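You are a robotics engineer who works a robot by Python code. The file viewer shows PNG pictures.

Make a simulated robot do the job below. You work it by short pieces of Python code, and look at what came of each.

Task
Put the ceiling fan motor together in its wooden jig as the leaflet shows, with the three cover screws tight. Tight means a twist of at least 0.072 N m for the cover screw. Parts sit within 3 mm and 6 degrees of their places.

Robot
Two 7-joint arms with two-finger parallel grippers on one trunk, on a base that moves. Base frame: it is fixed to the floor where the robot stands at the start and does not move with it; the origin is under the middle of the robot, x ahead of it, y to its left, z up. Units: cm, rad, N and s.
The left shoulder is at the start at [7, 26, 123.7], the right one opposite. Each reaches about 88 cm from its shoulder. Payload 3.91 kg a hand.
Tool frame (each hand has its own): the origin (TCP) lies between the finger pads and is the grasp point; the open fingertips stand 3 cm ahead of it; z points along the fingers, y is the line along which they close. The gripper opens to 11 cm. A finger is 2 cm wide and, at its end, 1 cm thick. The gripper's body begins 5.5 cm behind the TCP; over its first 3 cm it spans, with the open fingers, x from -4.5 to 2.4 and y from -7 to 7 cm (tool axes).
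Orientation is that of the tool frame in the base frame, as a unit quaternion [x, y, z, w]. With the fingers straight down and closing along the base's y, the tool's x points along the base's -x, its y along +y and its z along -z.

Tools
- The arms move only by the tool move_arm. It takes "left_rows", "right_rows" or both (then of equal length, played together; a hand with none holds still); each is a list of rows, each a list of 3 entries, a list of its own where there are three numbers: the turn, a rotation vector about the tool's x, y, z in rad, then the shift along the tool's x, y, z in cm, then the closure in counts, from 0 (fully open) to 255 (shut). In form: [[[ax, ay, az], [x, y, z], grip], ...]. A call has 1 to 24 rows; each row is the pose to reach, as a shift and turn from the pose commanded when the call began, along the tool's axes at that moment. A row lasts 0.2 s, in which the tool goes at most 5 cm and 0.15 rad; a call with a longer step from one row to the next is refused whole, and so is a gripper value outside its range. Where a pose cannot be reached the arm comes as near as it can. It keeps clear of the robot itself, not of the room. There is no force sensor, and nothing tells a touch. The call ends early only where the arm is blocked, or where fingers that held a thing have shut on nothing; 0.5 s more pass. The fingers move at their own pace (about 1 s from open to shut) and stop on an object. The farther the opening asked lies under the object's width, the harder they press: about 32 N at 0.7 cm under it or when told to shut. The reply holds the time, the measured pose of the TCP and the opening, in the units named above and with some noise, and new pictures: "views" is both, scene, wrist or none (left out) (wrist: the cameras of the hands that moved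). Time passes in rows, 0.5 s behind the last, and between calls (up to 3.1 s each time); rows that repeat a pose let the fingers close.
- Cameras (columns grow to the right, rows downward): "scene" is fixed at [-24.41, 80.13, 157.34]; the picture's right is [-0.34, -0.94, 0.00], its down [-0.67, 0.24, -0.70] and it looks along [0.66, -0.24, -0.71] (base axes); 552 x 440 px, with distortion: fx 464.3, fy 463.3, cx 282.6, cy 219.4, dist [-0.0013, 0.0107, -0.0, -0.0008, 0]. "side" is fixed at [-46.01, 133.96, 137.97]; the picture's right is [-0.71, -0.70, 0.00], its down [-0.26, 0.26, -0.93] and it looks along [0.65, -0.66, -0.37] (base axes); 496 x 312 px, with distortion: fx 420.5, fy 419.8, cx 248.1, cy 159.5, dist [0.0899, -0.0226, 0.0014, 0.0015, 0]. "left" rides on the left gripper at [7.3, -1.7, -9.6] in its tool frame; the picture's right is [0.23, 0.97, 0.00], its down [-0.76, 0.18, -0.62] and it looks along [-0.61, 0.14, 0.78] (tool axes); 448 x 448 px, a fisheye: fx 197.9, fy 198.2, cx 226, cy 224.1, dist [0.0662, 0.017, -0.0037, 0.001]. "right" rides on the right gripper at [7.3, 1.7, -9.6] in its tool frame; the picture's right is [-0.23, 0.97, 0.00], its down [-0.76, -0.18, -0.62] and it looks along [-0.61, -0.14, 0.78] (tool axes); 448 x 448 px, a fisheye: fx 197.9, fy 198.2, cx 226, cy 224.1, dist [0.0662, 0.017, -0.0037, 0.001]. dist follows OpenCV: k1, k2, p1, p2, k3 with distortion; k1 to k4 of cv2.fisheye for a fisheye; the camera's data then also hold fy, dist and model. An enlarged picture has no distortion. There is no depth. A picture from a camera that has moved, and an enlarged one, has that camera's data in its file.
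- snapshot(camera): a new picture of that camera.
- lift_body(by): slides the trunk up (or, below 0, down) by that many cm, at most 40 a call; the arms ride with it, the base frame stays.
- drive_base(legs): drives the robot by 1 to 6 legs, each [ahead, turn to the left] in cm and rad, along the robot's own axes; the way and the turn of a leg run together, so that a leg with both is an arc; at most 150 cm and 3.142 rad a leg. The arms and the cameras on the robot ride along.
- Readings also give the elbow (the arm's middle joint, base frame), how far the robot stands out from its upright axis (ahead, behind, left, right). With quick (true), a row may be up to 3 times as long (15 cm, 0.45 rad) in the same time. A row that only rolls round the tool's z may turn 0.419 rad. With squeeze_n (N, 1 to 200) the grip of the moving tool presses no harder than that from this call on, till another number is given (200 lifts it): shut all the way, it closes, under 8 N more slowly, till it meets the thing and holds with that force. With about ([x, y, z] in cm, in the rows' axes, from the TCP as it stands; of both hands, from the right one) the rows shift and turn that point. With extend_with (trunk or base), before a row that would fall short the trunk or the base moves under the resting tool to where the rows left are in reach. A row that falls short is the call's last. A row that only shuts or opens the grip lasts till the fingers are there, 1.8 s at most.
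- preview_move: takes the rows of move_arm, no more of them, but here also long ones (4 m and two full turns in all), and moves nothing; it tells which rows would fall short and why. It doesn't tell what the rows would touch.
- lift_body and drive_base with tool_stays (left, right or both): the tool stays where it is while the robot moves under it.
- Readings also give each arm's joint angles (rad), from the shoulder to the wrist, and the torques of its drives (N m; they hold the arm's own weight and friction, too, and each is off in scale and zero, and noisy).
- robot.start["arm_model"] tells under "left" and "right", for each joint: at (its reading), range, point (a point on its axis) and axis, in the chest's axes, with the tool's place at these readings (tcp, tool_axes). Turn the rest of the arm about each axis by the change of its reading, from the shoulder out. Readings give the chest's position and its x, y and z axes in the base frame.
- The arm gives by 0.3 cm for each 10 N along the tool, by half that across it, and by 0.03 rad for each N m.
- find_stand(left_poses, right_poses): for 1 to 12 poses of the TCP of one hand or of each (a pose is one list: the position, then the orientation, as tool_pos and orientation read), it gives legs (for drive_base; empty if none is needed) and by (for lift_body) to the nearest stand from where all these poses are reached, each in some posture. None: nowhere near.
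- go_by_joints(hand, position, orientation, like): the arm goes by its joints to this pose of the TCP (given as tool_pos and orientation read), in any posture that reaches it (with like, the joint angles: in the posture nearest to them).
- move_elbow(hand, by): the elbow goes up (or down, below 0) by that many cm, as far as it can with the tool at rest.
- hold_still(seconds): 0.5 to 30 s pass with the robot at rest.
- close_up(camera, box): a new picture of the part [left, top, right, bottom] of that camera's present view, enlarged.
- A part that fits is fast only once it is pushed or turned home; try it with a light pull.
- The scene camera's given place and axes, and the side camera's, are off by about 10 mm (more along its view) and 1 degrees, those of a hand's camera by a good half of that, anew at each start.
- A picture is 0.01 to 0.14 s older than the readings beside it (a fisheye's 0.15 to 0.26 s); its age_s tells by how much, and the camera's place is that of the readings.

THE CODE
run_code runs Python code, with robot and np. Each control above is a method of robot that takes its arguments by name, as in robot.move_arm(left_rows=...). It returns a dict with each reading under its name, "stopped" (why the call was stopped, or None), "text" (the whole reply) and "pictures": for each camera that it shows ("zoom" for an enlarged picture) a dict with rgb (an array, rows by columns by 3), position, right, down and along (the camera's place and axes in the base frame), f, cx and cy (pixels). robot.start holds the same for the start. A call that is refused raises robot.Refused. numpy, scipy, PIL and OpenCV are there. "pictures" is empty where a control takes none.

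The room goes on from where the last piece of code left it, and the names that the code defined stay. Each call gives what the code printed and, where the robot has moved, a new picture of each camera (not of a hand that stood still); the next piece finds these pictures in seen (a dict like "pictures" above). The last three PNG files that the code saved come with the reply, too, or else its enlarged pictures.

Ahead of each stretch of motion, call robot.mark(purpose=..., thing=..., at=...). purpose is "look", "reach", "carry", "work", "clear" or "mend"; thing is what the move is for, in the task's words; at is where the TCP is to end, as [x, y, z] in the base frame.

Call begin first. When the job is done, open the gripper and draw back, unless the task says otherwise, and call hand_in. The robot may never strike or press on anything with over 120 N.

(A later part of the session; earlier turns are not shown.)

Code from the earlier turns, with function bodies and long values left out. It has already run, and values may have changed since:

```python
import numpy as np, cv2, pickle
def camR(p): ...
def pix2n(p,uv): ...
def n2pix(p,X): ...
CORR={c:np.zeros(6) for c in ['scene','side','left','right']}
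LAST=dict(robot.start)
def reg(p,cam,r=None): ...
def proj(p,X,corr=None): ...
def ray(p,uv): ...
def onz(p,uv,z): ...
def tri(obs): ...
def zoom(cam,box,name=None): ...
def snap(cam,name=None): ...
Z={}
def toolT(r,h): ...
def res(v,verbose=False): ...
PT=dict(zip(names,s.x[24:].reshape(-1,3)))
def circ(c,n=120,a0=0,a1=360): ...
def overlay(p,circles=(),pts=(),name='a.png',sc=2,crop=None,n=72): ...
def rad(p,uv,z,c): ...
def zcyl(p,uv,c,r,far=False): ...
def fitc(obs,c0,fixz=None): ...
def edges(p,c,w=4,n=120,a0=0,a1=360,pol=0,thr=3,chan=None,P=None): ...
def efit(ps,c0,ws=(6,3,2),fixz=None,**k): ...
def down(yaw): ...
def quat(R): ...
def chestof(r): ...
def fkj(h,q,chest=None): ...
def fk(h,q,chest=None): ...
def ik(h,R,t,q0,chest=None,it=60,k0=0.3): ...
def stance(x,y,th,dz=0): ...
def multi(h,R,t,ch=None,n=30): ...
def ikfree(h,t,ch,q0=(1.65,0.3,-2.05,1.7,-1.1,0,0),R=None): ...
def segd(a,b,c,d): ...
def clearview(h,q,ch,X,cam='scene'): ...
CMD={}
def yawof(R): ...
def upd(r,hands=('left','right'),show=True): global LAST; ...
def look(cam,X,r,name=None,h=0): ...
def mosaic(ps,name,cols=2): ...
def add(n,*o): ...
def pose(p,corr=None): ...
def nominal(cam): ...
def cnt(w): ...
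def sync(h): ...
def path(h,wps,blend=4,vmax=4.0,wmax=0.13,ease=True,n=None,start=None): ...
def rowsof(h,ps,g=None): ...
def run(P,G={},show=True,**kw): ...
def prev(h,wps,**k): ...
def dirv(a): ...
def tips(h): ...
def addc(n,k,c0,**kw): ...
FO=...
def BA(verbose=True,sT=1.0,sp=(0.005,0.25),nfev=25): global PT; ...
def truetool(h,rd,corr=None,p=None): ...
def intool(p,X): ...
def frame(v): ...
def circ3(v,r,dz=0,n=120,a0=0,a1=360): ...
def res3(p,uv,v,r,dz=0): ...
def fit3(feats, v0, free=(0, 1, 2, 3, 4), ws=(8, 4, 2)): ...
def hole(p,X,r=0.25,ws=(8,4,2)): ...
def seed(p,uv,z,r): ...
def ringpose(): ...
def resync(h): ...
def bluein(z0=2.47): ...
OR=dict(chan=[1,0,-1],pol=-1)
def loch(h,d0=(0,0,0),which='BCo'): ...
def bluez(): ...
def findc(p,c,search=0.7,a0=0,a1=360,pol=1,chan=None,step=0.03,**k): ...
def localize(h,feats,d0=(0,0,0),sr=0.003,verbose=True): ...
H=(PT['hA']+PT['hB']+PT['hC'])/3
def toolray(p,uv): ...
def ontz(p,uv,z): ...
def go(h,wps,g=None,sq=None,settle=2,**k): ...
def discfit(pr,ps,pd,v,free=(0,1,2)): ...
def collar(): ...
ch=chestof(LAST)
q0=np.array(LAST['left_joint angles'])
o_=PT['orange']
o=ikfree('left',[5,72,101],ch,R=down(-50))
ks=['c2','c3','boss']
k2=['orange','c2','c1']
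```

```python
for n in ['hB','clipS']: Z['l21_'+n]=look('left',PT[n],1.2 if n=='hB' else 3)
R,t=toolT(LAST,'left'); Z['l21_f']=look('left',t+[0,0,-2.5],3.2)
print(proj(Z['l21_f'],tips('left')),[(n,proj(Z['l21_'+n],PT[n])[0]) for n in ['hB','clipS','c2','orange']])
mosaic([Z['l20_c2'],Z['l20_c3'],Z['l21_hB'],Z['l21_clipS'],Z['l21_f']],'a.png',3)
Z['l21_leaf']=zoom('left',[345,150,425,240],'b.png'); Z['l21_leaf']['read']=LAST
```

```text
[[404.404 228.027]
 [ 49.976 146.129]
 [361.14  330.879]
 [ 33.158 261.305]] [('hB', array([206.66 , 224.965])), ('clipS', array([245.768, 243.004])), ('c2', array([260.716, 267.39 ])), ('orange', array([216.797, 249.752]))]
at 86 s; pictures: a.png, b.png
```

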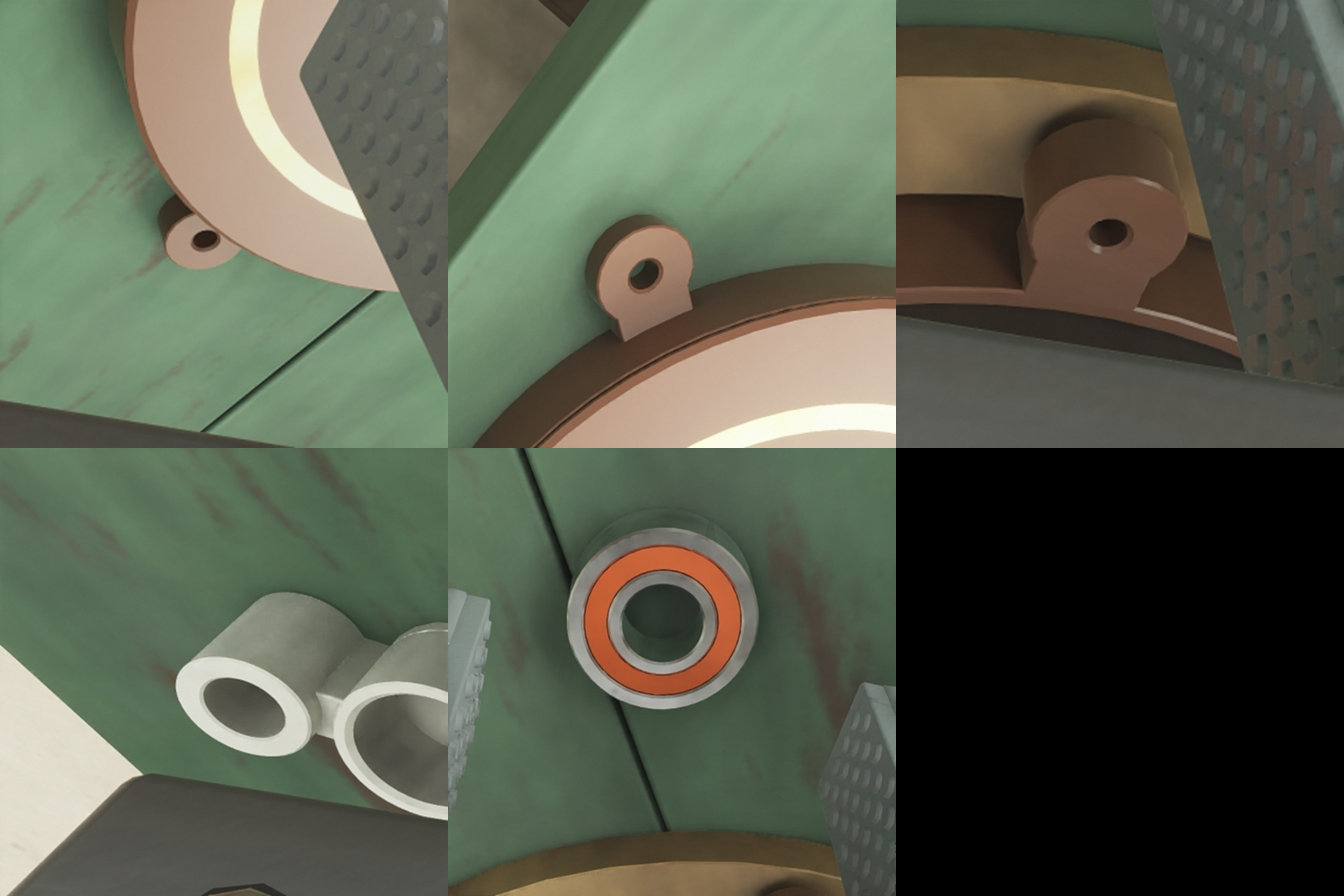

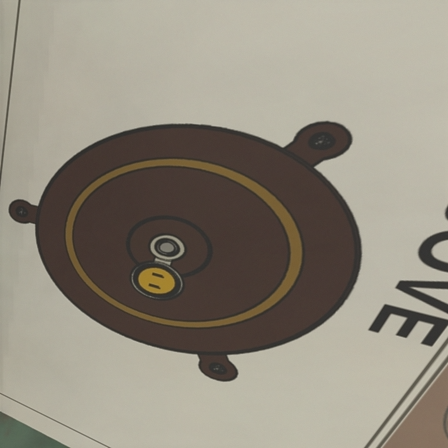

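```python
add('c2',('l20_c2',(205.5,239)),('l21_c2',(253.5,277)));add('c3',('l20_c3',(197,275)));add('hB',('l21_hB',(213,236.5)));add('clipS',('l21_clipS',(244,259.5)))
print(addc('orange','l21_orange',seed(Z['l21_orange'],(218,258),82.99,1.44),**OR))
FO+=[('l21_f',(415,234),'left',(1,1)),('l21_f',(42,151),'left',(1,-1)),('l21_f',(372,340),'left',(-1,1))]
BA(False,nfev=30); print(CORR['left'],CORR['right'],CORR['fing'],CORR[('left',LAST['clock'])]); print({n:PT[n].round(2).tolist() for n in PT})
H=(PT['hA']+PT['hB']+PT['hC'])/3
print('orange in tool',intool(Z['l21_orange'],PT['orange']),truetool('left',LAST,p=Z['l21_orange']))
c=efit([Z['l21_orange']],[*PT['orange'],1.44],fixz=PT['orange'][2],**OR);print(c,rad(Z['l21_orange'],[(67,256),(369,256),(154,262),(283,262)],PT['orange'][2]-.04,c[0]))
A=np.array([[63.613,60.999,108.549],[50.67,100.082,108.368],[50.121,55.456,82.505],[36.191,94.102,81.54]]); o0=A.mean(0); n=np.linalg.svd(A-o0)[2][2]; ex=dirv(-69.3); ex-=n*(n@ex); ey=np.cross(n,ex); ey*=np.sign(ey[2])
t,d=ray(Z['l21_leaf'],[(166.5,247.5),(321,140),(21,211),(217,369),(156,280),(158,275),(154,286)]); P=t+d*(((o0-t)@n)/(d@n))[:,None]; P=np.c_[(P-P[0])@ex,(P-P[0])@ey]
print(np.degrees(np.arctan2(P[1:,1],P[1:,0])),np.hypot(*P[1:].T))
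```

```text
(array([36.59 , 63.255, 82.99 ,  1.454]), [(89, 0.007)])
cost 123.55160712931902
[-0.012  0.002 -0.006 -0.26   0.696  0.197] [ 0.002 -0.004  0.004 -0.389 -0.364 -0.686] [-0.024  0.083 -0.002  0.     0.     0.   ] [ 0.    -0.003 -0.006  0.006  0.009 -0.176]
{'hA': [29.01, 43.2, 84.72], 'hB': [39.97, 56.66, 84.73], 'hC': [46.17, 40.38, 84.72], 'seat': [38.35, 46.74, 83.46], 'c1': [28.52, 86.64, 82.88], 'c2': [25.93, 69.45, 82.88], 'c3': [12.29, 80.28, 82.87], 'boss': [22.29, 78.85, 86.51], 'orange': [36.6, 63.37, 83.02], 'clipL': [25.51, 57.89, 83.88], 'clipS': [22.78, 58.93, 84.1], 'blue': [64.34, 15.21, 82.94], 'sc1': [62.52, 31.17, 83.81], 'sc2': [63.93, 27.42, 83.81], 'sc3': [65.37, 23.63, 83.81], 'shaft': [65.29, 49.43, 96.17], 'cap': [56.55, 38.47, 86.97], 'ring': [43.1, 22.45, 84.07], 'ringhov': [38.48, 46.9, 87.42], 'dtip': [79.0, 37.55, 82.33], 'dneck': [80.76, 27.47, 82.97], 'dblack': [79.23, 35.9, 82.52]}
orange in tool [-0.25   0.051  6.336] (array([[ 0.179,  0.984,  0.004],
       [ 0.984, -0.179,  0.003],
       [ 0.003,  0.003, -1.   ]]), array([36.567, 63.605, 89.357]))
(array([36.598, 63.368, 83.02 ,  1.435]), [(90, 0.007)]) [1.755 1.758 0.745 0.761]
[150.13  -90.238  30.875   0.639   1.169   0.578] [3.408 3.463 3.392 0.948 0.794 1.132]
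at 86 s; pictures: none, as the robot has not moved
```

```python
R,t=CMD['left']; to=t+R@np.array([-0.15,0.05,6.336-2.62]); print(to)
ps=path('left',[(None,to)],vmax=1.8)
r=run({'left':ps+[ps[-1]]*2},{'left':[cnt(4.6)]*(len(ps)+1)+[255]})
def orangein(z0=2.62,free=(0,1,2)):
    R,t=toolT(LAST,'left'); p=look('left',t+R@[0,0,z0],2.6); R,t=truetool('left',LAST,p=p)
    c=findc(p,[*(t+R@[0,0,z0]),1.435],**OR)
    v,q=fit3([(p,1.435,0,OR)],[*c[:3],0,0],free=free,ws=(8,4,2)); print('orange',v,q,intool(p,v)); return p,v
p,v=orangein(); oin=intool(p,v)
if LAST['left_opening']>3.1 and 2.4<oin[2]<2.85:
    robot.mark(purpose='carry',thing='upper (orange) bearing',at=[38.4,46.8,90.2])
    r=go('left',[(None,to+[0,0,8]),(None,[37.4,55,101.5]),(None,[38.4,46.75,101.5]),(None,[38.4,46.75,99.7])],vmax=3.2)
    T=loch('left',which='BC');print(T)
    p,v=orangein(oin[2]); Z['l22']=p; Z['s22']=look('scene',[*H[:2],96],3);Z['d22']=look('side',[*H[:2],96],3)
    mosaic([Z['l22'],Z['s22'],Z['d22']],'a.png')
```

```text
[36.593 63.236 85.784]
t=88.8 left pos [36.41 63.18 86.02] yaw -100.2 zaxis [ 0.003 -0.    -1.   ] open 3.38 q [ 1.651  0.209 -2.178  1.506 -0.984  0.113  0.319] tau [21.71 -0.23  5.66 -1.74  0.04 -0.13  0.06] err [-0.183 -0.056  0.236] [-0.    -0.003 -0.004]
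["left joints allow a turn about the tool's z of: [3.491, -2.793]"]
orange [36.71  63.238 83.136  0.     0.   ] [(81, 0.44)] [ 0.074 -0.036  2.685]
t=91.8 left pos [38.27 46.58 99.67] yaw -100.2 zaxis [ 0.003 -0.    -1.   ] open 3.38 q [ 1.894  0.012 -1.918  1.866 -1.152  0.211  0.855] tau [19.81  1.81  6.5  -1.9  -0.06 -0.05  0.09] err [-0.13 -0.17 -0.03] [-0.    -0.003 -0.004]
["left joints allow a turn about the tool's z of: [4.014, -2.094]"]
loc [ 0.     0.    -0.003 -0.104  0.08   0.064] [(41, 0.29), (60, 0.28)]
(array([[ 0.178,  0.984,  0.003],
       [ 0.984, -0.178,  0.001],
       [ 0.001,  0.003, -1.   ]]), array([38.243, 46.548, 99.741]))
orange [38.235 46.622 97.044  0.     0.   ] [(84, 0.39)] [ 0.069 -0.028  2.697]
at 92 s; pictures: scene, left, side, a.png
```

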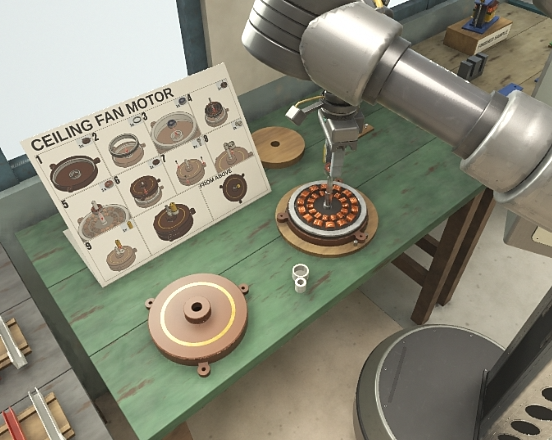

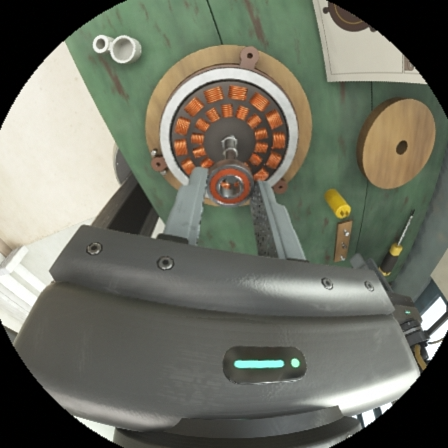

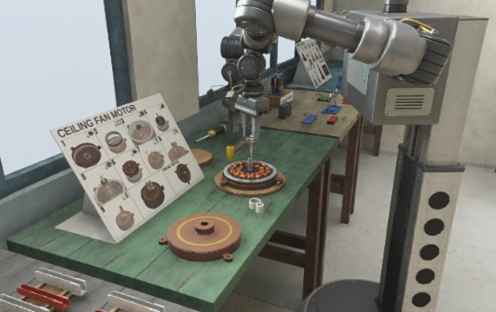

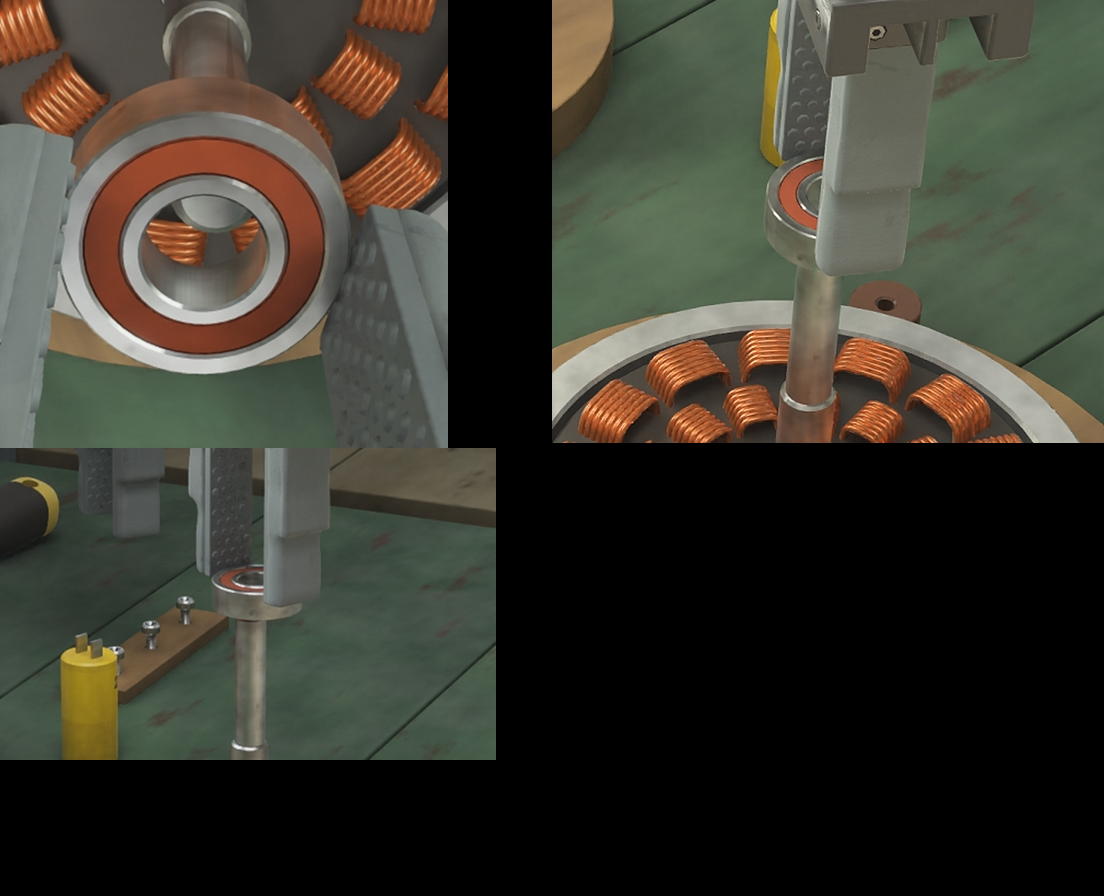

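```python
S,e=tri([(Z['l22'],(216,197)),(Z['s19'],(292,56)),(Z['d19b'],(251,69.5))]);print(S,e,onz(Z['l22'],(216,197),S[2]),onz(Z['l22'],(207,40),86.47))
R,t=CMD['left']; d=np.r_[S[:2]-v[:2],0]*0.85; ta=t+d; print(d)
dz=97.044-87.57
r=run({'left':[(R,ta-[0,0,x]) for x in(.2,.6,1.5,2.8,4.2,5.3,5.8,6.2,6.8,7.7,8.6,9.2,dz,dz)]})
T=loch('left',which='BC');print(T[1])
p,v=orangein(oin[2]); mosaic([p,look('scene',[*H[:2],88],3),look('side',[*H[:2],90],5)],'a.png')
```

```text
[38.452 46.647 95.433] [0.10323605426516466, 0.07964304740836868, 0.031745510647836275] [[38.427 46.537 95.433]] [[38.561 45.464 86.47 ]]
[0.184 0.021 0.   ]
t=94.6 left pos [38.52 46.72 90.41] yaw -100.2 zaxis [ 0.002  0.001 -1.   ] open 3.38 q [ 1.717 -0.03  -2.039  1.77  -1.08   0.052  0.792] tau [17.99  0.71  5.31 -1.1   0.37 -0.42  0.15] err [-0.064 -0.051  0.184] [ 0.001 -0.002 -0.004]
["left joints allow a turn about the tool's z of: [4.014, -2.269]"]
loc [-0.     0.    -0.003 -0.109 -0.001  0.003] [(60, 0.47), (60, 0.15)]
[38.47  46.68  90.491]
orange [38.438 46.748 87.768  0.     0.   ] [(66, 0.48)] [ 0.053 -0.044  2.723]
at 95 s; pictures: scene, left, side, a.png
```

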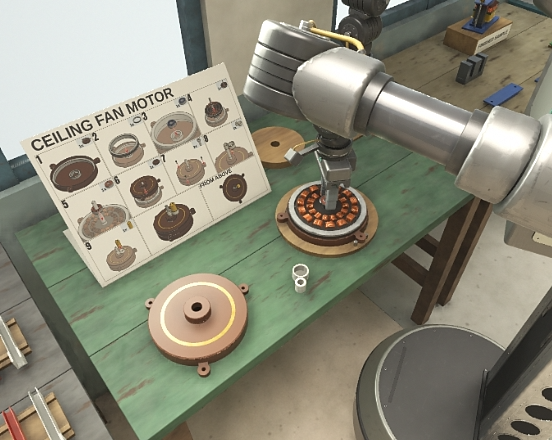

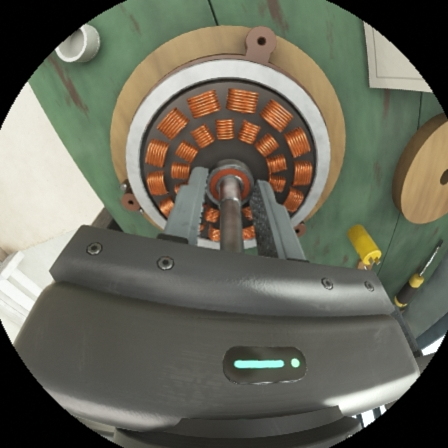

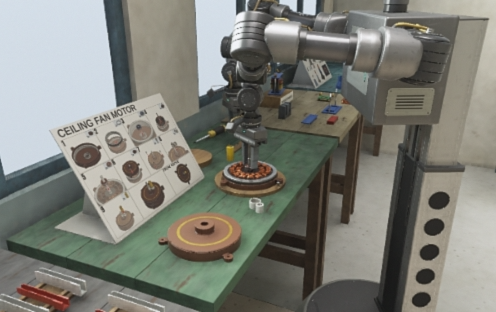

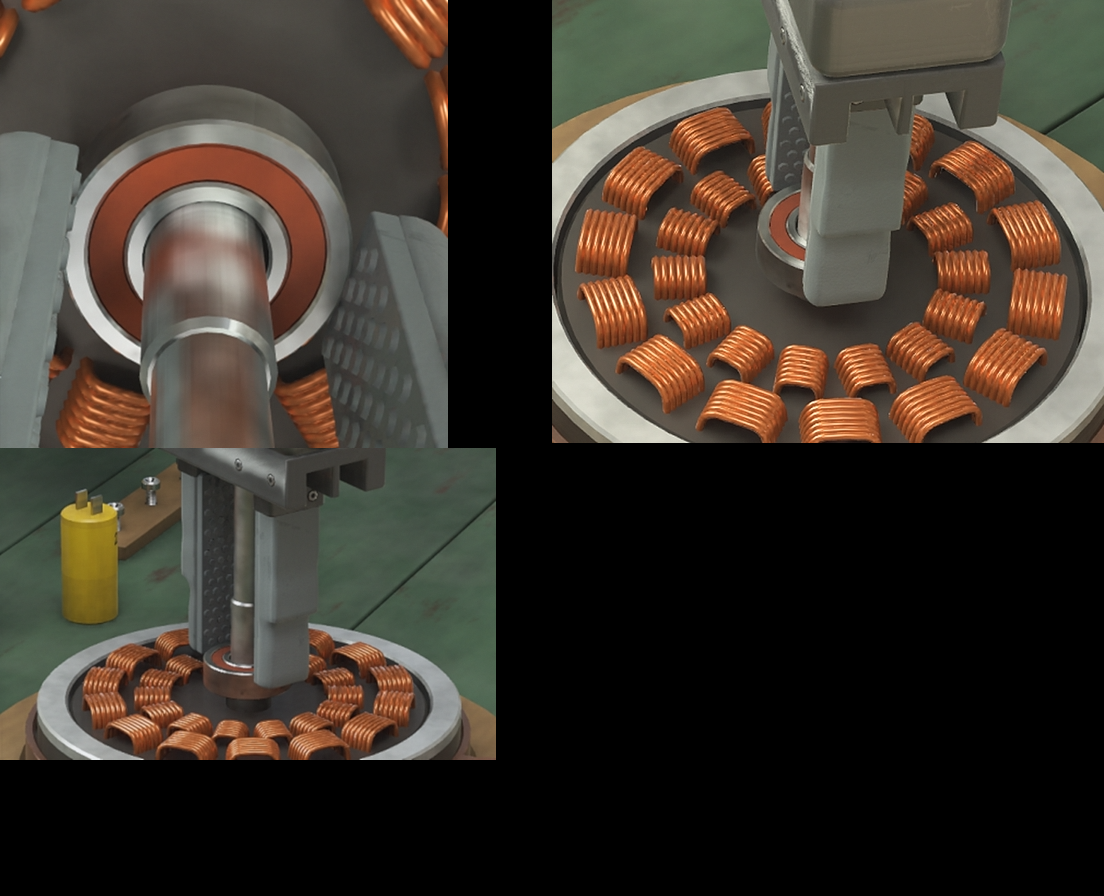

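```python
robot.mark(purpose='work',thing='upper (orange) bearing',at=[38.5,46.7,90.2])
R,t=CMD['left']; tp=t+[-0.03,0,0]
r=run({'left':[(R,tp-[0,0,d]) for d in(.4,.8,.8)]})
def oz():
    T=loch('left',which='BC');print(T[1]); p,v=orangein(oin[2]); s=look('scene',[*H[:2],88],3);d=look('side',[*H[:2],88],3)
    print(fit3([(s,1.435,0,dict(a0=30,a1=130,**OR))],[38.37,46.77,87.65,0,0],free=(2,),ws=(6,3,2))); return [s,d]
c1=oz()
r=run({'left':[(R,tp+[0,0,d]) for d in(0,.4,.4)]})
c2=oz(); mosaic(c1+c2,'a.png')
```

```text
t=95.5 left pos [38.49 46.64 90.14] yaw -100.1 zaxis [ 0.002  0.004 -1.   ] open 3.39 q [ 1.712 -0.031 -2.04   1.765 -1.08   0.049  0.789] tau [12.42 -0.87  2.28 -1.39  0.61 -0.52  0.07] err [-0.064 -0.131  0.714] [ 0.004 -0.002 -0.002]
["left joints allow a turn about the tool's z of: [4.014, -2.269]"]
loc [ 0.     0.    -0.004 -0.077  0.185  0.232] [(60, 0.38), (60, 0.29)]
[38.463 46.678 90.438]
orange [38.432 46.756 87.801  0.     0.   ] [(62, 0.47)] [ 0.062 -0.045  2.638]
(array([38.37 , 46.77 , 87.654,  0.   ,  0.   ]), [(100, 0.73)])
t=96.3 left pos [38.49 46.69 90.65] yaw -100.1 zaxis [ 0.001 -0.002 -1.   ] open 3.38 q [ 1.719 -0.026 -2.032  1.777 -1.086  0.054  0.794] tau [20.56  1.37  6.53 -0.96 -0.06 -0.2   0.12] err [-0.064 -0.081  0.024] [-0.002 -0.001 -0.002]
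["left joints allow a turn about the tool's z of: [4.014, -2.269]"]
loc [-0.     0.    -0.002 -0.062 -0.048 -0.152] [(60, 0.44), (59, 0.25)]
[38.444 46.676 90.572]
orange [38.419 46.733 88.015  0.     0.   ] [(63, 0.46)] [ 0.045 -0.042  2.556]
(array([38.37 , 46.77 , 88.038,  0.   ,  0.   ]), [(100, 0.49)])
at 96 s; pictures: scene, side, a.png
```

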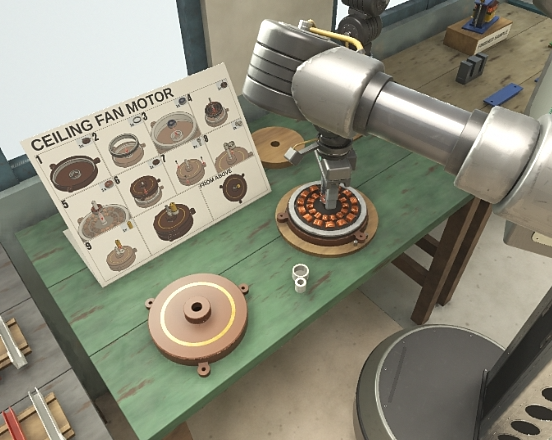

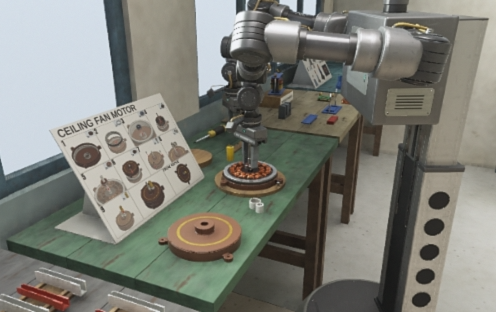

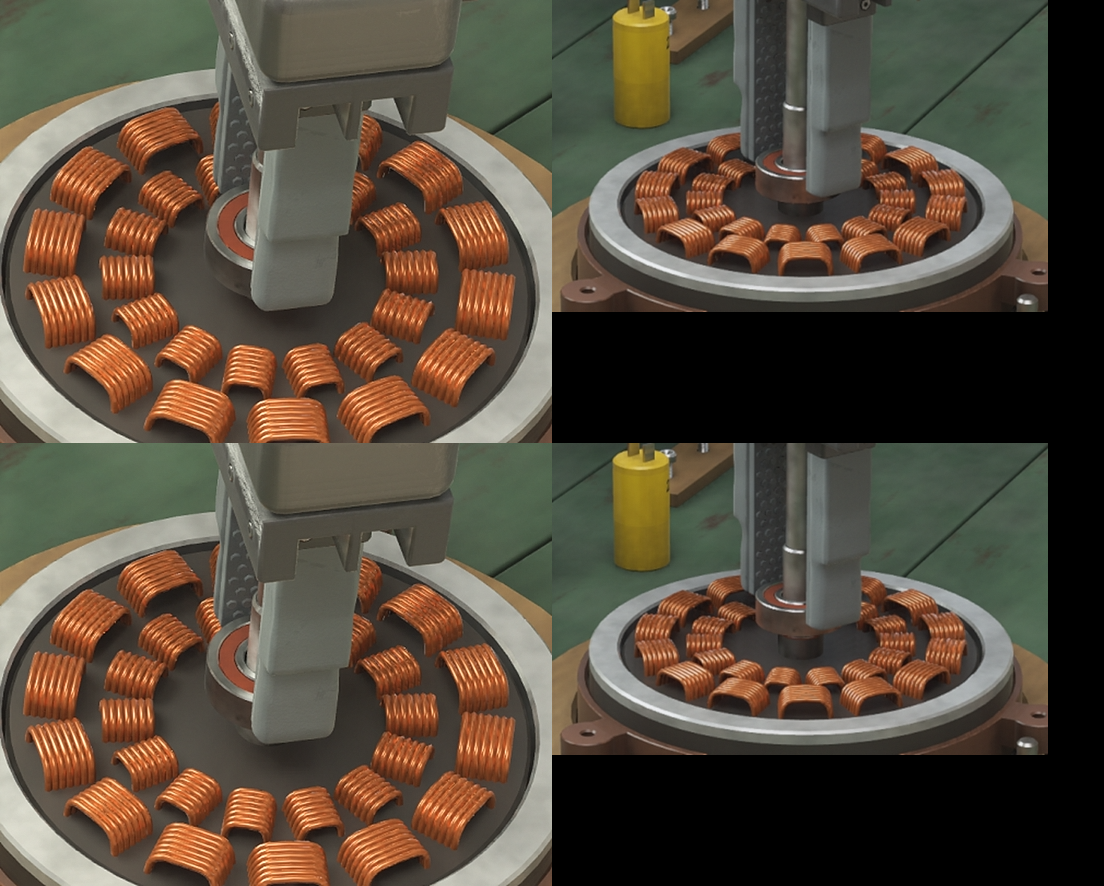

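```python
r=run({'left':[(R,tp+[0,0,d]) for d in(-.4,-1.0,-.15,-.15)]},{'left':[255,255,255,cnt(7)]},show=False)
C=(PT['c1']+PT['c2']+PT['c3'])/3
robot.mark(purpose='reach',thing='top cover',at=[float(C[0]),float(C[1]),88.3])
r=go('left',[(None,tp+[0,0,3]),(None,tp+5*dirv(85)+[0,0,4.5]),(down(-129.4),[C[0],C[1],95]),(None,[C[0],C[1],92])],blend=2)
Z['s23']=look('scene',[*H[:2],89],4);Z['d23']=look('side',[*H[:2],90],4)
for n in('c1','c2','c3','boss'): Z['l23_'+n]=look('left',PT[n],2.8 if n=='boss' else 1.2)
mosaic([Z['l23_'+n] for n in('c1','c2','c3','boss')],'a.png');print([(n,proj(Z['l23_'+n],PT[n])[0]) for n in('c1','c2','c3','boss')])
mosaic([Z['s23'],Z['d23']],'b.png')
```

```text
["left joints allow a turn about the tool's z of: [4.014, -2.269]"]
t=100.6 left pos [22.21 78.99 91.93] yaw -129.2 zaxis [-0.001  0.002 -1.   ] open 6.97 q [ 1.777  0.656 -2.171  1.538 -1.103  0.175 -0.621] tau [20.55 -2.39  6.1  -1.8   0.1  -0.14  0.12] err [-0.039  0.199 -0.07 ] [0.002 0.001 0.004]
["left joints allow a turn about the tool's z of: [2.443, -3.665]"]
[('c1', array([201.4  , 254.255])), ('c2', array([207.006, 225.889])), ('c3', array([238.649, 236.461])), ('boss', array([210.55, 244.44]))]
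at 101 s; pictures: scene, left, side, a.png, b.png
```

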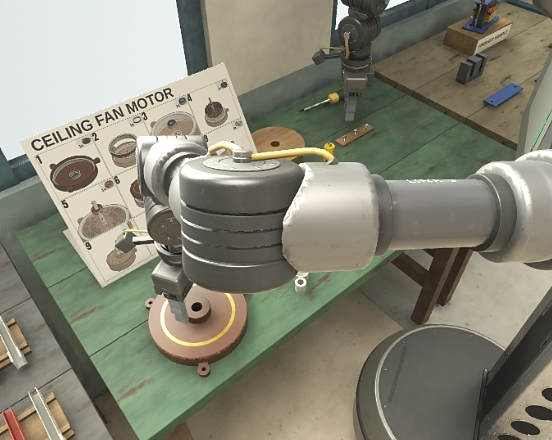

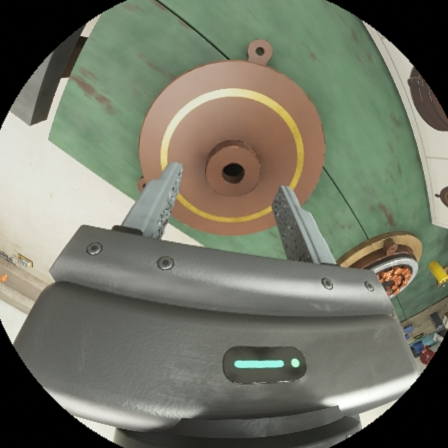

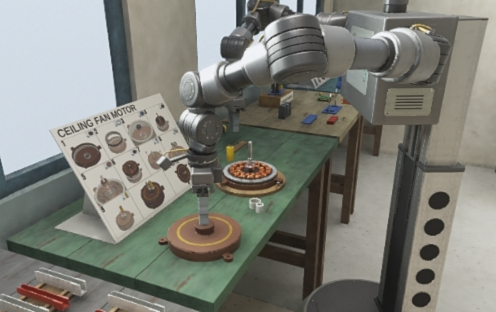

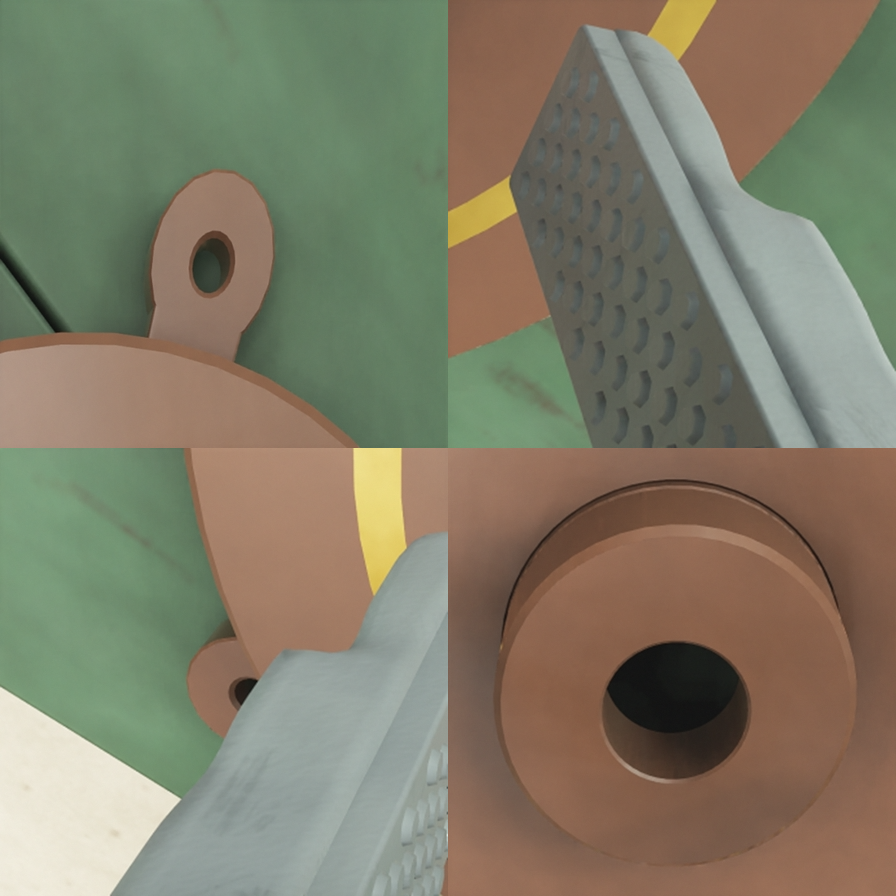

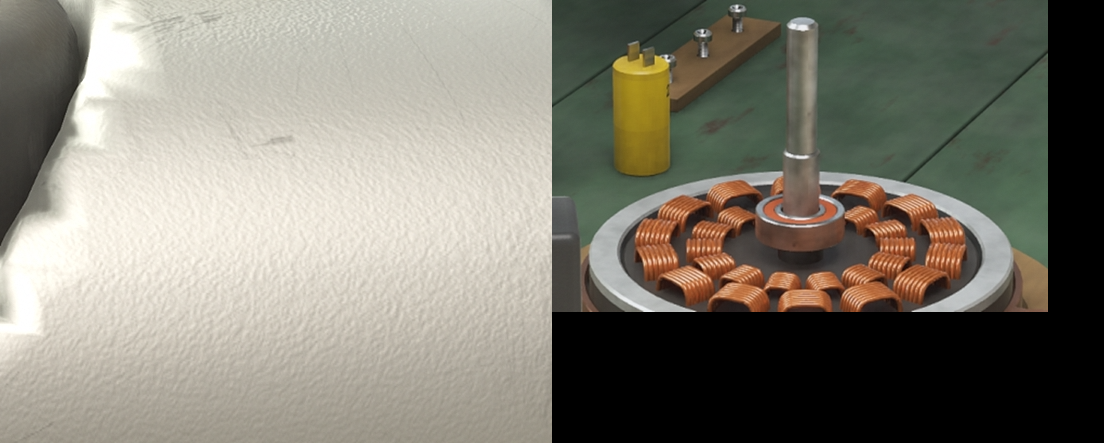

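```python
YL=dict(chan=[0,1,-.6])
print(fit3([(Z['d23'],1.435,0,dict(a0=30,a1=230,**OR))],[38.4,46.74,87.65,0,0],free=(2,),ws=(6,3,2)))
yo=efit([Z['s_c'],Z['d_c'],Z['l_c'],Z['r2_c']],[*C[:2],84.85,6.7],pol=-1,ws=(5,3,2),chan=[0,1,-.3]);yi=efit([Z['s_c'],Z['d_c'],Z['l_c'],Z['r2_c']],[*C[:2],84.85,6.1],pol=1,ws=(5,3,2),chan=[0,1,-.3]);print(yo,yi)
def coverin(zb,v0=None):
    R,t=toolT(LAST,'left'); p=look('left',t+R@[0,0,zb+1.65],7); R,t=truetool('left',LAST,p=p)
    c=findc(p,[*(t+R@[0,0,zb+1.65]),yo[0][3]],pol=-1,chan=[0,1,-.3])
    v,q=fit3([(p,yo[0][3],0,dict(pol=-1,chan=[0,1,-.3])),(p,yi[0][3],0,dict(pol=1,chan=[0,1,-.3]))],[*c[:3],0,0],ws=(6,3,2)); print('cover',v,q,intool(p,v),frame(v)[:,2]@R); return p,v
p,v=coverin(5.45); print(ontz(Z['l23_boss'],(228,264),intool(p,v)[2]-(PT['boss'][2]-yo[0][2])),ontz(Z['l23_c1'],(212,264),intool(p,v)[2]+yo[0][2]-PT['c1'][2]))
```

```text
(array([38.4  , 46.74 , 87.615,  0.   ,  0.   ]), [(100, 0.51)])
(array([22.287, 78.813, 84.748,  6.627]), [(120, 0.007), (120, 0.011), (120, 0.047), (74, 0.022)]) (array([22.281, 78.813, 84.748,  6.01 ]), [(120, 0.006), (120, 0.009), (120, 0.033), (76, 0.021)])
cover [22.362 78.557 84.829  0.001 -0.009] [(87, 0.08), (86, 0.12)] [-0.066  0.314  7.222] [-0.002  0.003 -1.   ]
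[[-0.052  0.342  5.456]] [[9.996 0.18  9.094]]
at 101 s; pictures: 341_zoom.png
```

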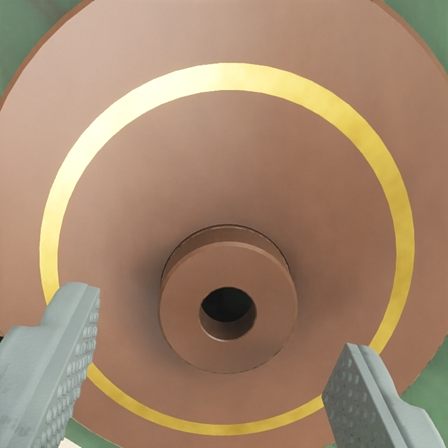

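```python
R,t=CMD['left']; tc=t+R@np.array([-0.02,0.26,3.75]); print(tc)
ps=path('left',[(None,tc)],vmax=1.8)
r=run({'left':ps+[ps[-1]]*2},{'left':[cnt(5.8)]*(len(ps)+1)+[255]})
p,v=coverin(1.7)
robot.mark(purpose='carry',thing='top cover',at=[38.4,46.75,91.1])
ps=[(R,tc+[0,0,z]) for z in(.25,.7,1.5)]
ps+=path('left',[(None,tc+[0,0,9]),(down(-118),[28.5,66.5,103.6]),(down(-99),[38.5,46.8,103.6]),(None,[38.5,46.8,99.7])],vmax=2.6,blend=2,start=ps[-1])
r=run({'left':ps+[ps[-1]]*2})
p,v=coverin(1.7); Z['l24']=p; Z['s24']=look('scene',[*H[:2],94],11);Z['d24']=look('side',[*H[:2],92],11,h=3)
mosaic([Z['l24'],Z['s24'],Z['d24']],'a.png')
```

```text
[22.437 78.61  88.25 ]
t=102.7 left pos [22.39 78.82 88.12] yaw -129.2 zaxis [ 0.  0. -1.] open 4.69 q [ 1.695  0.639 -2.173  1.496 -1.051  0.136 -0.632] tau [22.48 -0.56  6.79 -1.85  0.21  0.05 -0.01] err [-0.047  0.21  -0.13 ] [0.    0.    0.004]
["left joints allow a turn about the tool's z of: [2.443, -3.84]"]
cover [22.417 78.605 84.795  0.002 -0.004] [(84, 0.1), (81, 0.15)] [ 0.022 -0.011  3.35 ] [-0.002  0.003 -1.   ]
["left joints allow a turn about the tool's z of: [3.142, -2.967]"]
t=108.4 left pos [38.6  46.91 99.64] yaw -99.2 zaxis [-0.001  0.002 -1.   ] open 4.69 q [ 1.857  0.023 -1.866  1.843 -1.22   0.199  0.843] tau [21.67  2.03  7.95 -1.86 -0.06 -0.06  0.13] err [ 0.1   0.11 -0.06] [ 0.002  0.001 -0.003]
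["left joints allow a turn about the tool's z of: [4.014, -2.094]"]
cover [38.732 46.741 96.386  0.005 -0.004] [(83, 0.1), (82, 0.16)] [ 0.024 -0.012  3.35 ] [-0.002  0.003 -1.   ]
at 108 s; pictures: scene, left, side, a.png
```

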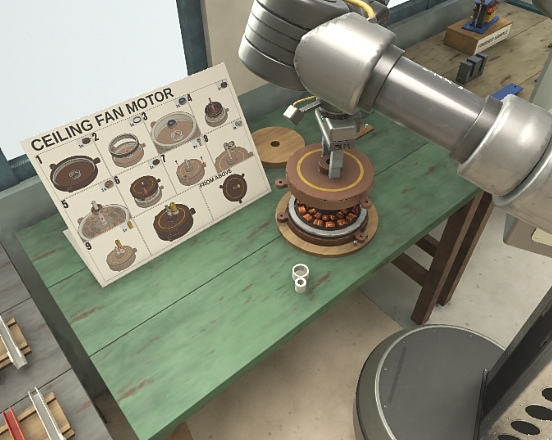

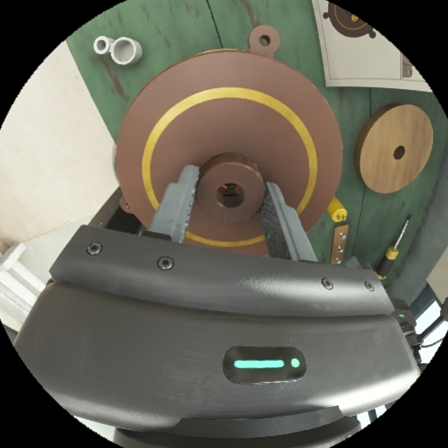

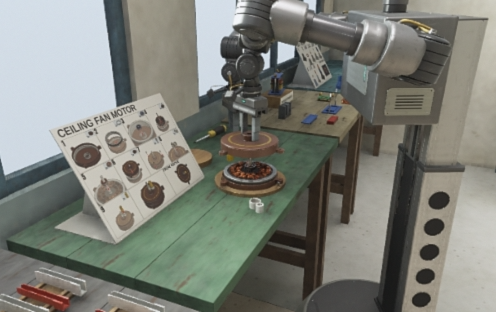

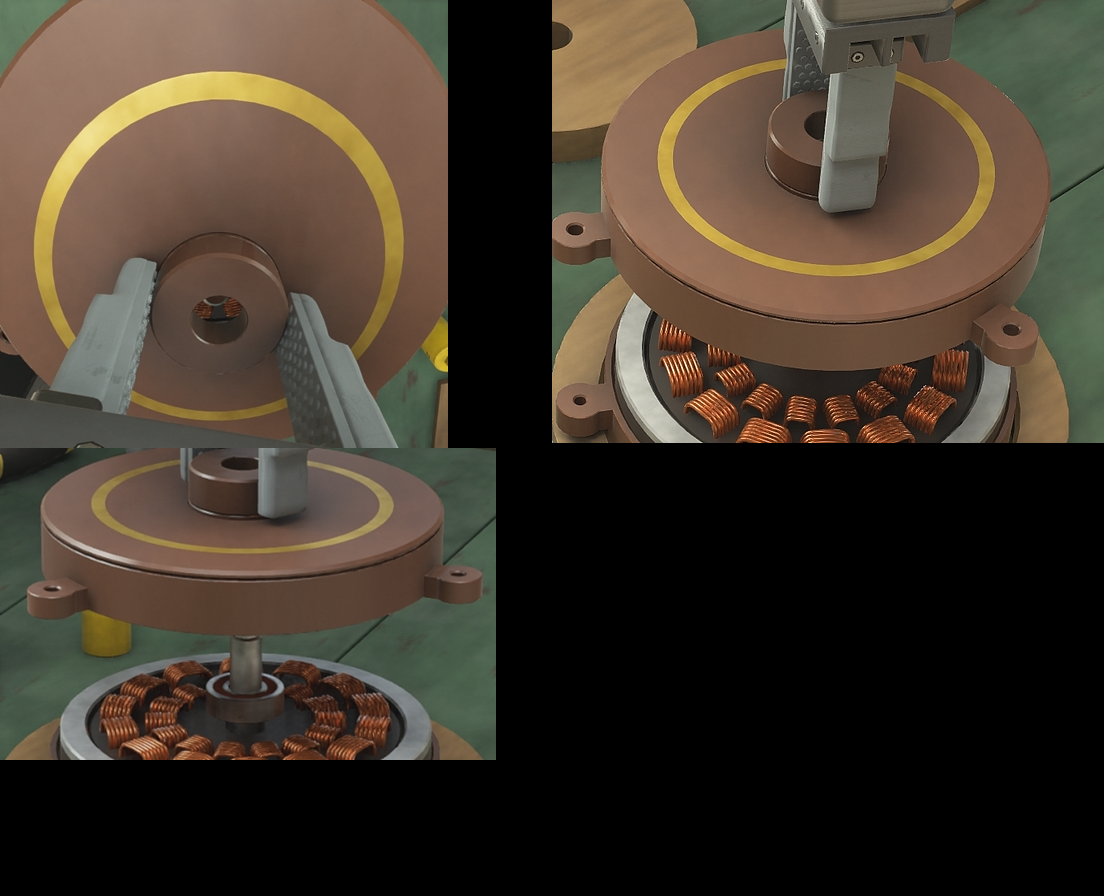

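```python
YK=[0,1,-.3]
def coverfix(z,save=None):
    s=look('scene',[*H[:2],z-1.5],11);d=look('side',[*H[:2],z-1.5],11)
    c=findc(s,[*H[:2],z,yo[0][3]],pol=-1,chan=YK)
    fe=[(p,r0,0,dict(pol=pl,chan=YK)) for p in(s,d) for r0,pl in((yo[0][3],-1),(yi[0][3],1))]
    v,q=fit3(fe,[*c[:3],0,0],ws=(4,3,2)); print('cover',v,'off',v[:2]-H[:2],q)
    for n in 'AB':
        X=PT['h'+n]-H+[v[0],v[1],v[2]-1.87]; c=findc(s,[*X,.3],search=.4); c,q=efit([s],c,ws=(3,2),pol=1,fixz=X[2],n=40)
        h=hole(Z['s_h'],PT['h'+n],ws=(3,2))[0]; dd=c[:2]-h[:2]; e=(PT['h'+n]-H)[:2]/10; print(n,'hole offset',dd,'tangential',e[0]*dd[1]-e[1]*dd[0],'turn deg',np.degrees((e[0]*(dd-v[:2]+H[:2])[1]-e[1]*(dd-v[:2]+H[:2])[0])/10))
    if save: mosaic([s,d],save)
    return v
v=coverfix(96.35)
fe=[(look('left',PT['clipS'],1.5),[*PT['clipS'],.64],dict(pol=1))]
print(localize('left',fe))
pp=look('left',[*H[:2],96.5],1.5,'a.png'); print(proj(pp,[38.4,46.74,95.45]))
```

```text
cover [38.515 46.998 96.367  0.002  0.001] off [0.13 0.25] [(91, 0.12), (89, 0.18), (86, 0.21), (86, 0.21)]
A hole offset [0.204 0.09 ] tangential -0.011531783733710832 turn deg 1.0109617468741645
B hole offset [0.002 0.273] tangential 0.04167748349230073 turn deg 0.749204818750125
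loc [ 0.001  0.    -0.    -0.007  0.252  0.059] [(60, 0.06)]
(array([[ 0.157,  0.988, -0.002],
       [ 0.988, -0.157,  0.002],
       [ 0.002, -0.003, -1.   ]]), array([38.736, 46.968, 99.79 ]))
[[203.772 177.136]]
at 108 s; pictures: a.png
```

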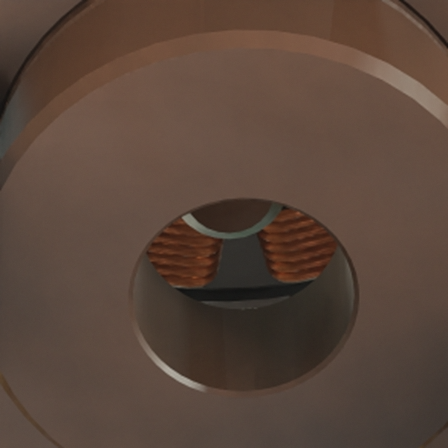

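```python
R,t=CMD['left']; R=down(-99.88); ta=t+[-0.15,-0.2,0]
r=run({'left':[(R,ta-[0,0,x]) for x in(.4,1.3,2.8,4.5,6.0,7.0,7.35,7.35)]})
v=coverfix(89.0,'a.png')
```

```text
t=110.2 left pos [38.42 46.57 92.23] yaw -99.8 zaxis [-0.004 -0.001 -1.   ] open 4.69 q [ 1.724 -0.009 -1.965  1.798 -1.154  0.063  0.808] tau [21.86  1.41  8.06 -0.82 -0.08  0.04  0.12] err [ 0.07 -0.03 -0.12] [-0.001  0.004  0.001]
["left joints allow a turn about the tool's z of: [4.014, -2.269]"]
cover [38.324 46.627 88.956  0.002  0.002] off [-0.062 -0.121] [(88, 0.11), (91, 0.18), (86, 0.15), (85, 0.09)]
A hole offset [-0.06  -0.172] tangential 0.1399382380020697 turn deg 0.27531718912600106
B hole offset [-0.083 -0.124] tangential 0.06257405374325171 turn deg 0.11918542632342918
at 110 s; pictures: scene, left, side, a.png
```

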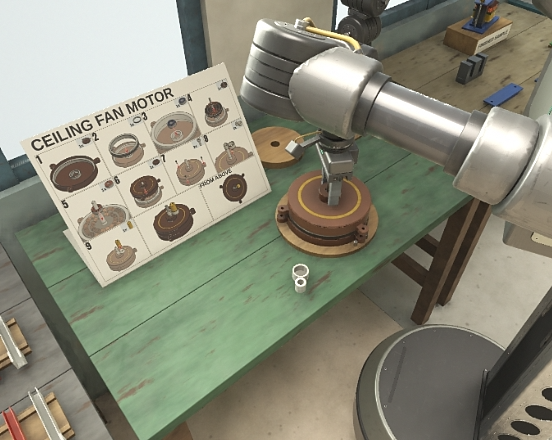

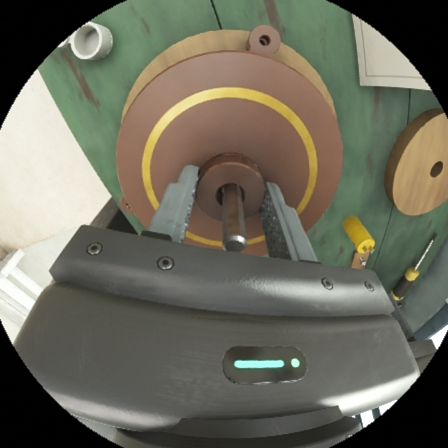

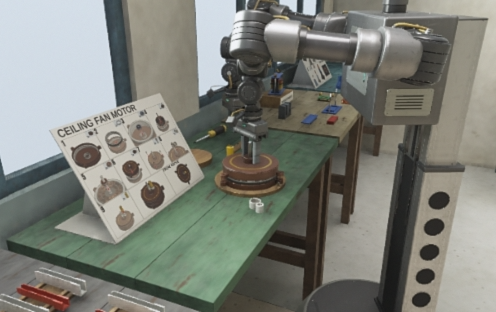

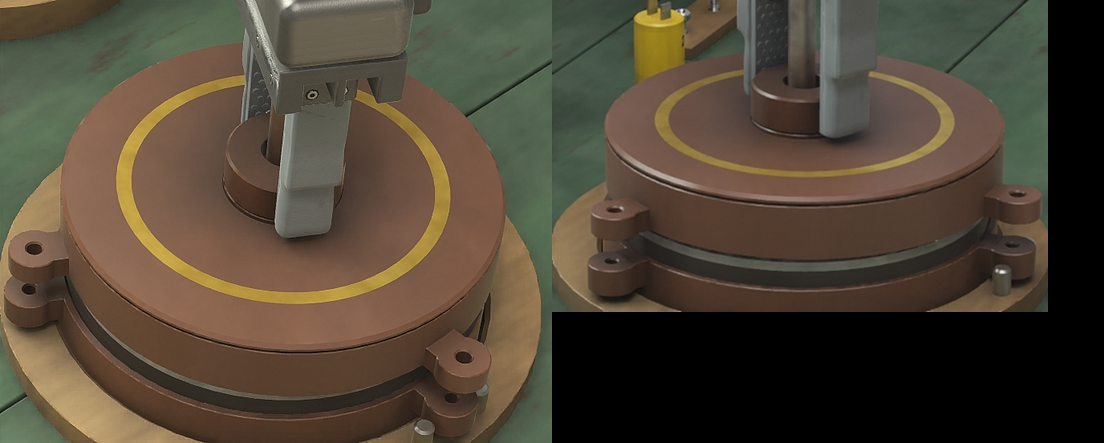

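```python
R,t=CMD['left']; R=down(-100.05); ta=t+[0.06,0.12,0]
r=run({'left':[(R,ta-[0,0,x]) for x in(.1,.35,.7,1.05,1.4,1.6,1.6)]})
v=coverfix(87.6,'a.png')
look('left',PT['hB']+[0,0,.9],1.2,'b.png');
```

```text
t=111.7 left pos [38.41 46.79 90.98] yaw -99.8 zaxis [-0.002 -0.001 -1.   ] open 4.69 q [ 1.695 -0.01  -1.981  1.777 -1.143  0.04   0.787] tau [18.75  0.45  5.9   0.32 -0.12  0.17  0.18] err [-0.    0.07  0.23] [-0.001  0.002  0.004]
["left joints allow a turn about the tool's z of: [4.014, -2.269]"]
cover [38.409 46.789 87.569  0.     0.002] off [0.024 0.041] [(90, 0.13), (89, 0.17), (86, 0.07), (86, 0.05)]
A hole offset [ 0.023 -0.007] tangential 0.015160642235137581 turn deg 0.2557666100736402
B hole offset [0.006 0.047] tangential 0.0017788070014804463 turn deg 0.11090692484923144
at 112 s; pictures: scene, left, side, a.png, b.png
```

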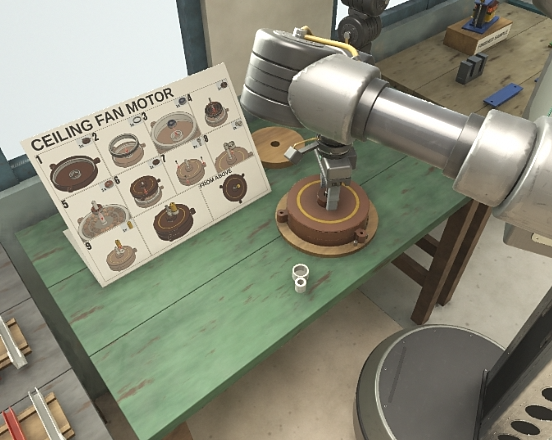

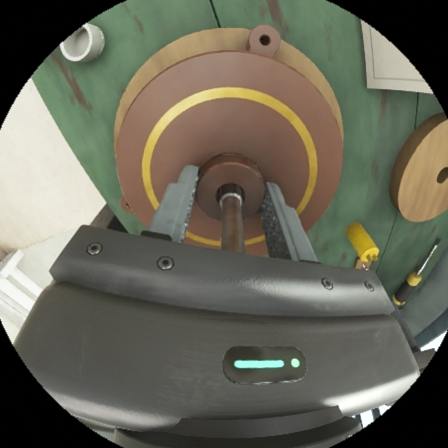

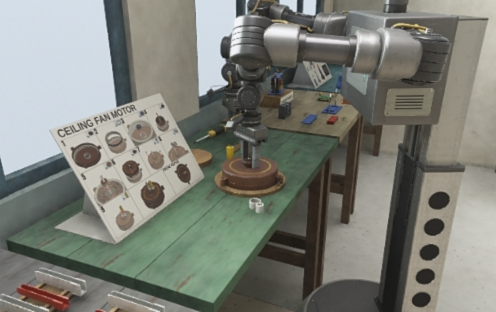

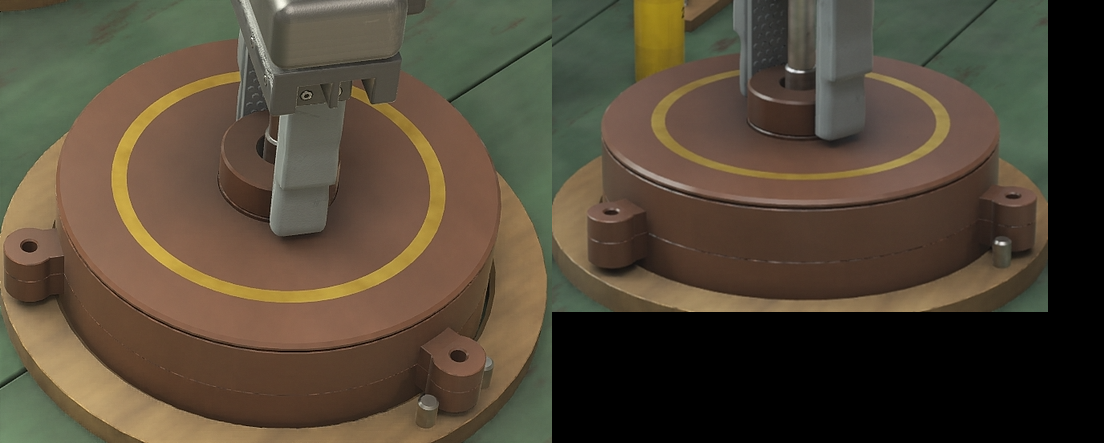

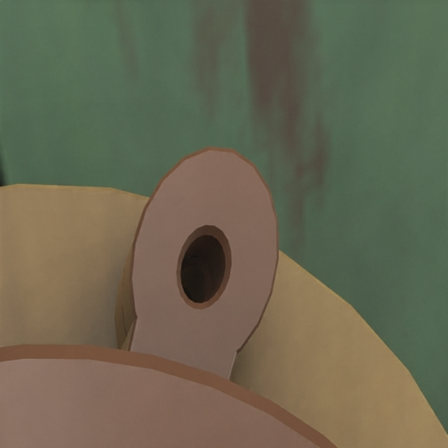

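```python
Z['r25_d']=look('right',[81.7,22,83.3],5.5,'a.png'); Z['r25_t']=look('right',PT['dtip'],1.5,'b.png')
ax=PT['dneck']-PT['dtip']; Ls=np.linalg.norm(ax); ax/=Ls; print(ax,Ls)
def prof(p,uv):
    t,D=ray(p,uv); out=[]
    for d in D:
        n=np.cross(ax,d); n/=np.linalg.norm(n); s=np.linalg.lstsq(np.c_[ax,-d,n],t-PT['dneck'],rcond=None)[0]; out.append((round(s[0],2),round(s[2],2)))
    return np.array(out).T
print(prof(Z['s2_d'],[(265,180),(281,163),(302,159),(321,151),(360,127),(410,106),(452,88),(475,83),(500,95),(514,125)]))
print(prof(Z['s2_d'],[(280,233),(305,237),(325,226),(346,219),(390,209),(440,193),(484,177),(503,165),(513,145)]))
```

```text
[ 0.172 -0.983  0.063] 10.249217173734731
[[-0.02  0.83  1.72  2.58  4.44  6.74  8.68  9.69 10.57 10.75]
 [ 1.14  1.51  1.38  1.4   1.72  1.79  1.87  1.74  0.99 -0.24]]
[[-0.14  0.79  1.73  2.66  4.55  6.79  8.8   9.74 10.43]
 [-0.86 -1.32 -1.21 -1.25 -1.49 -1.61 -1.64 -1.48 -0.92]]
at 112 s; pictures: a.png, b.png
```

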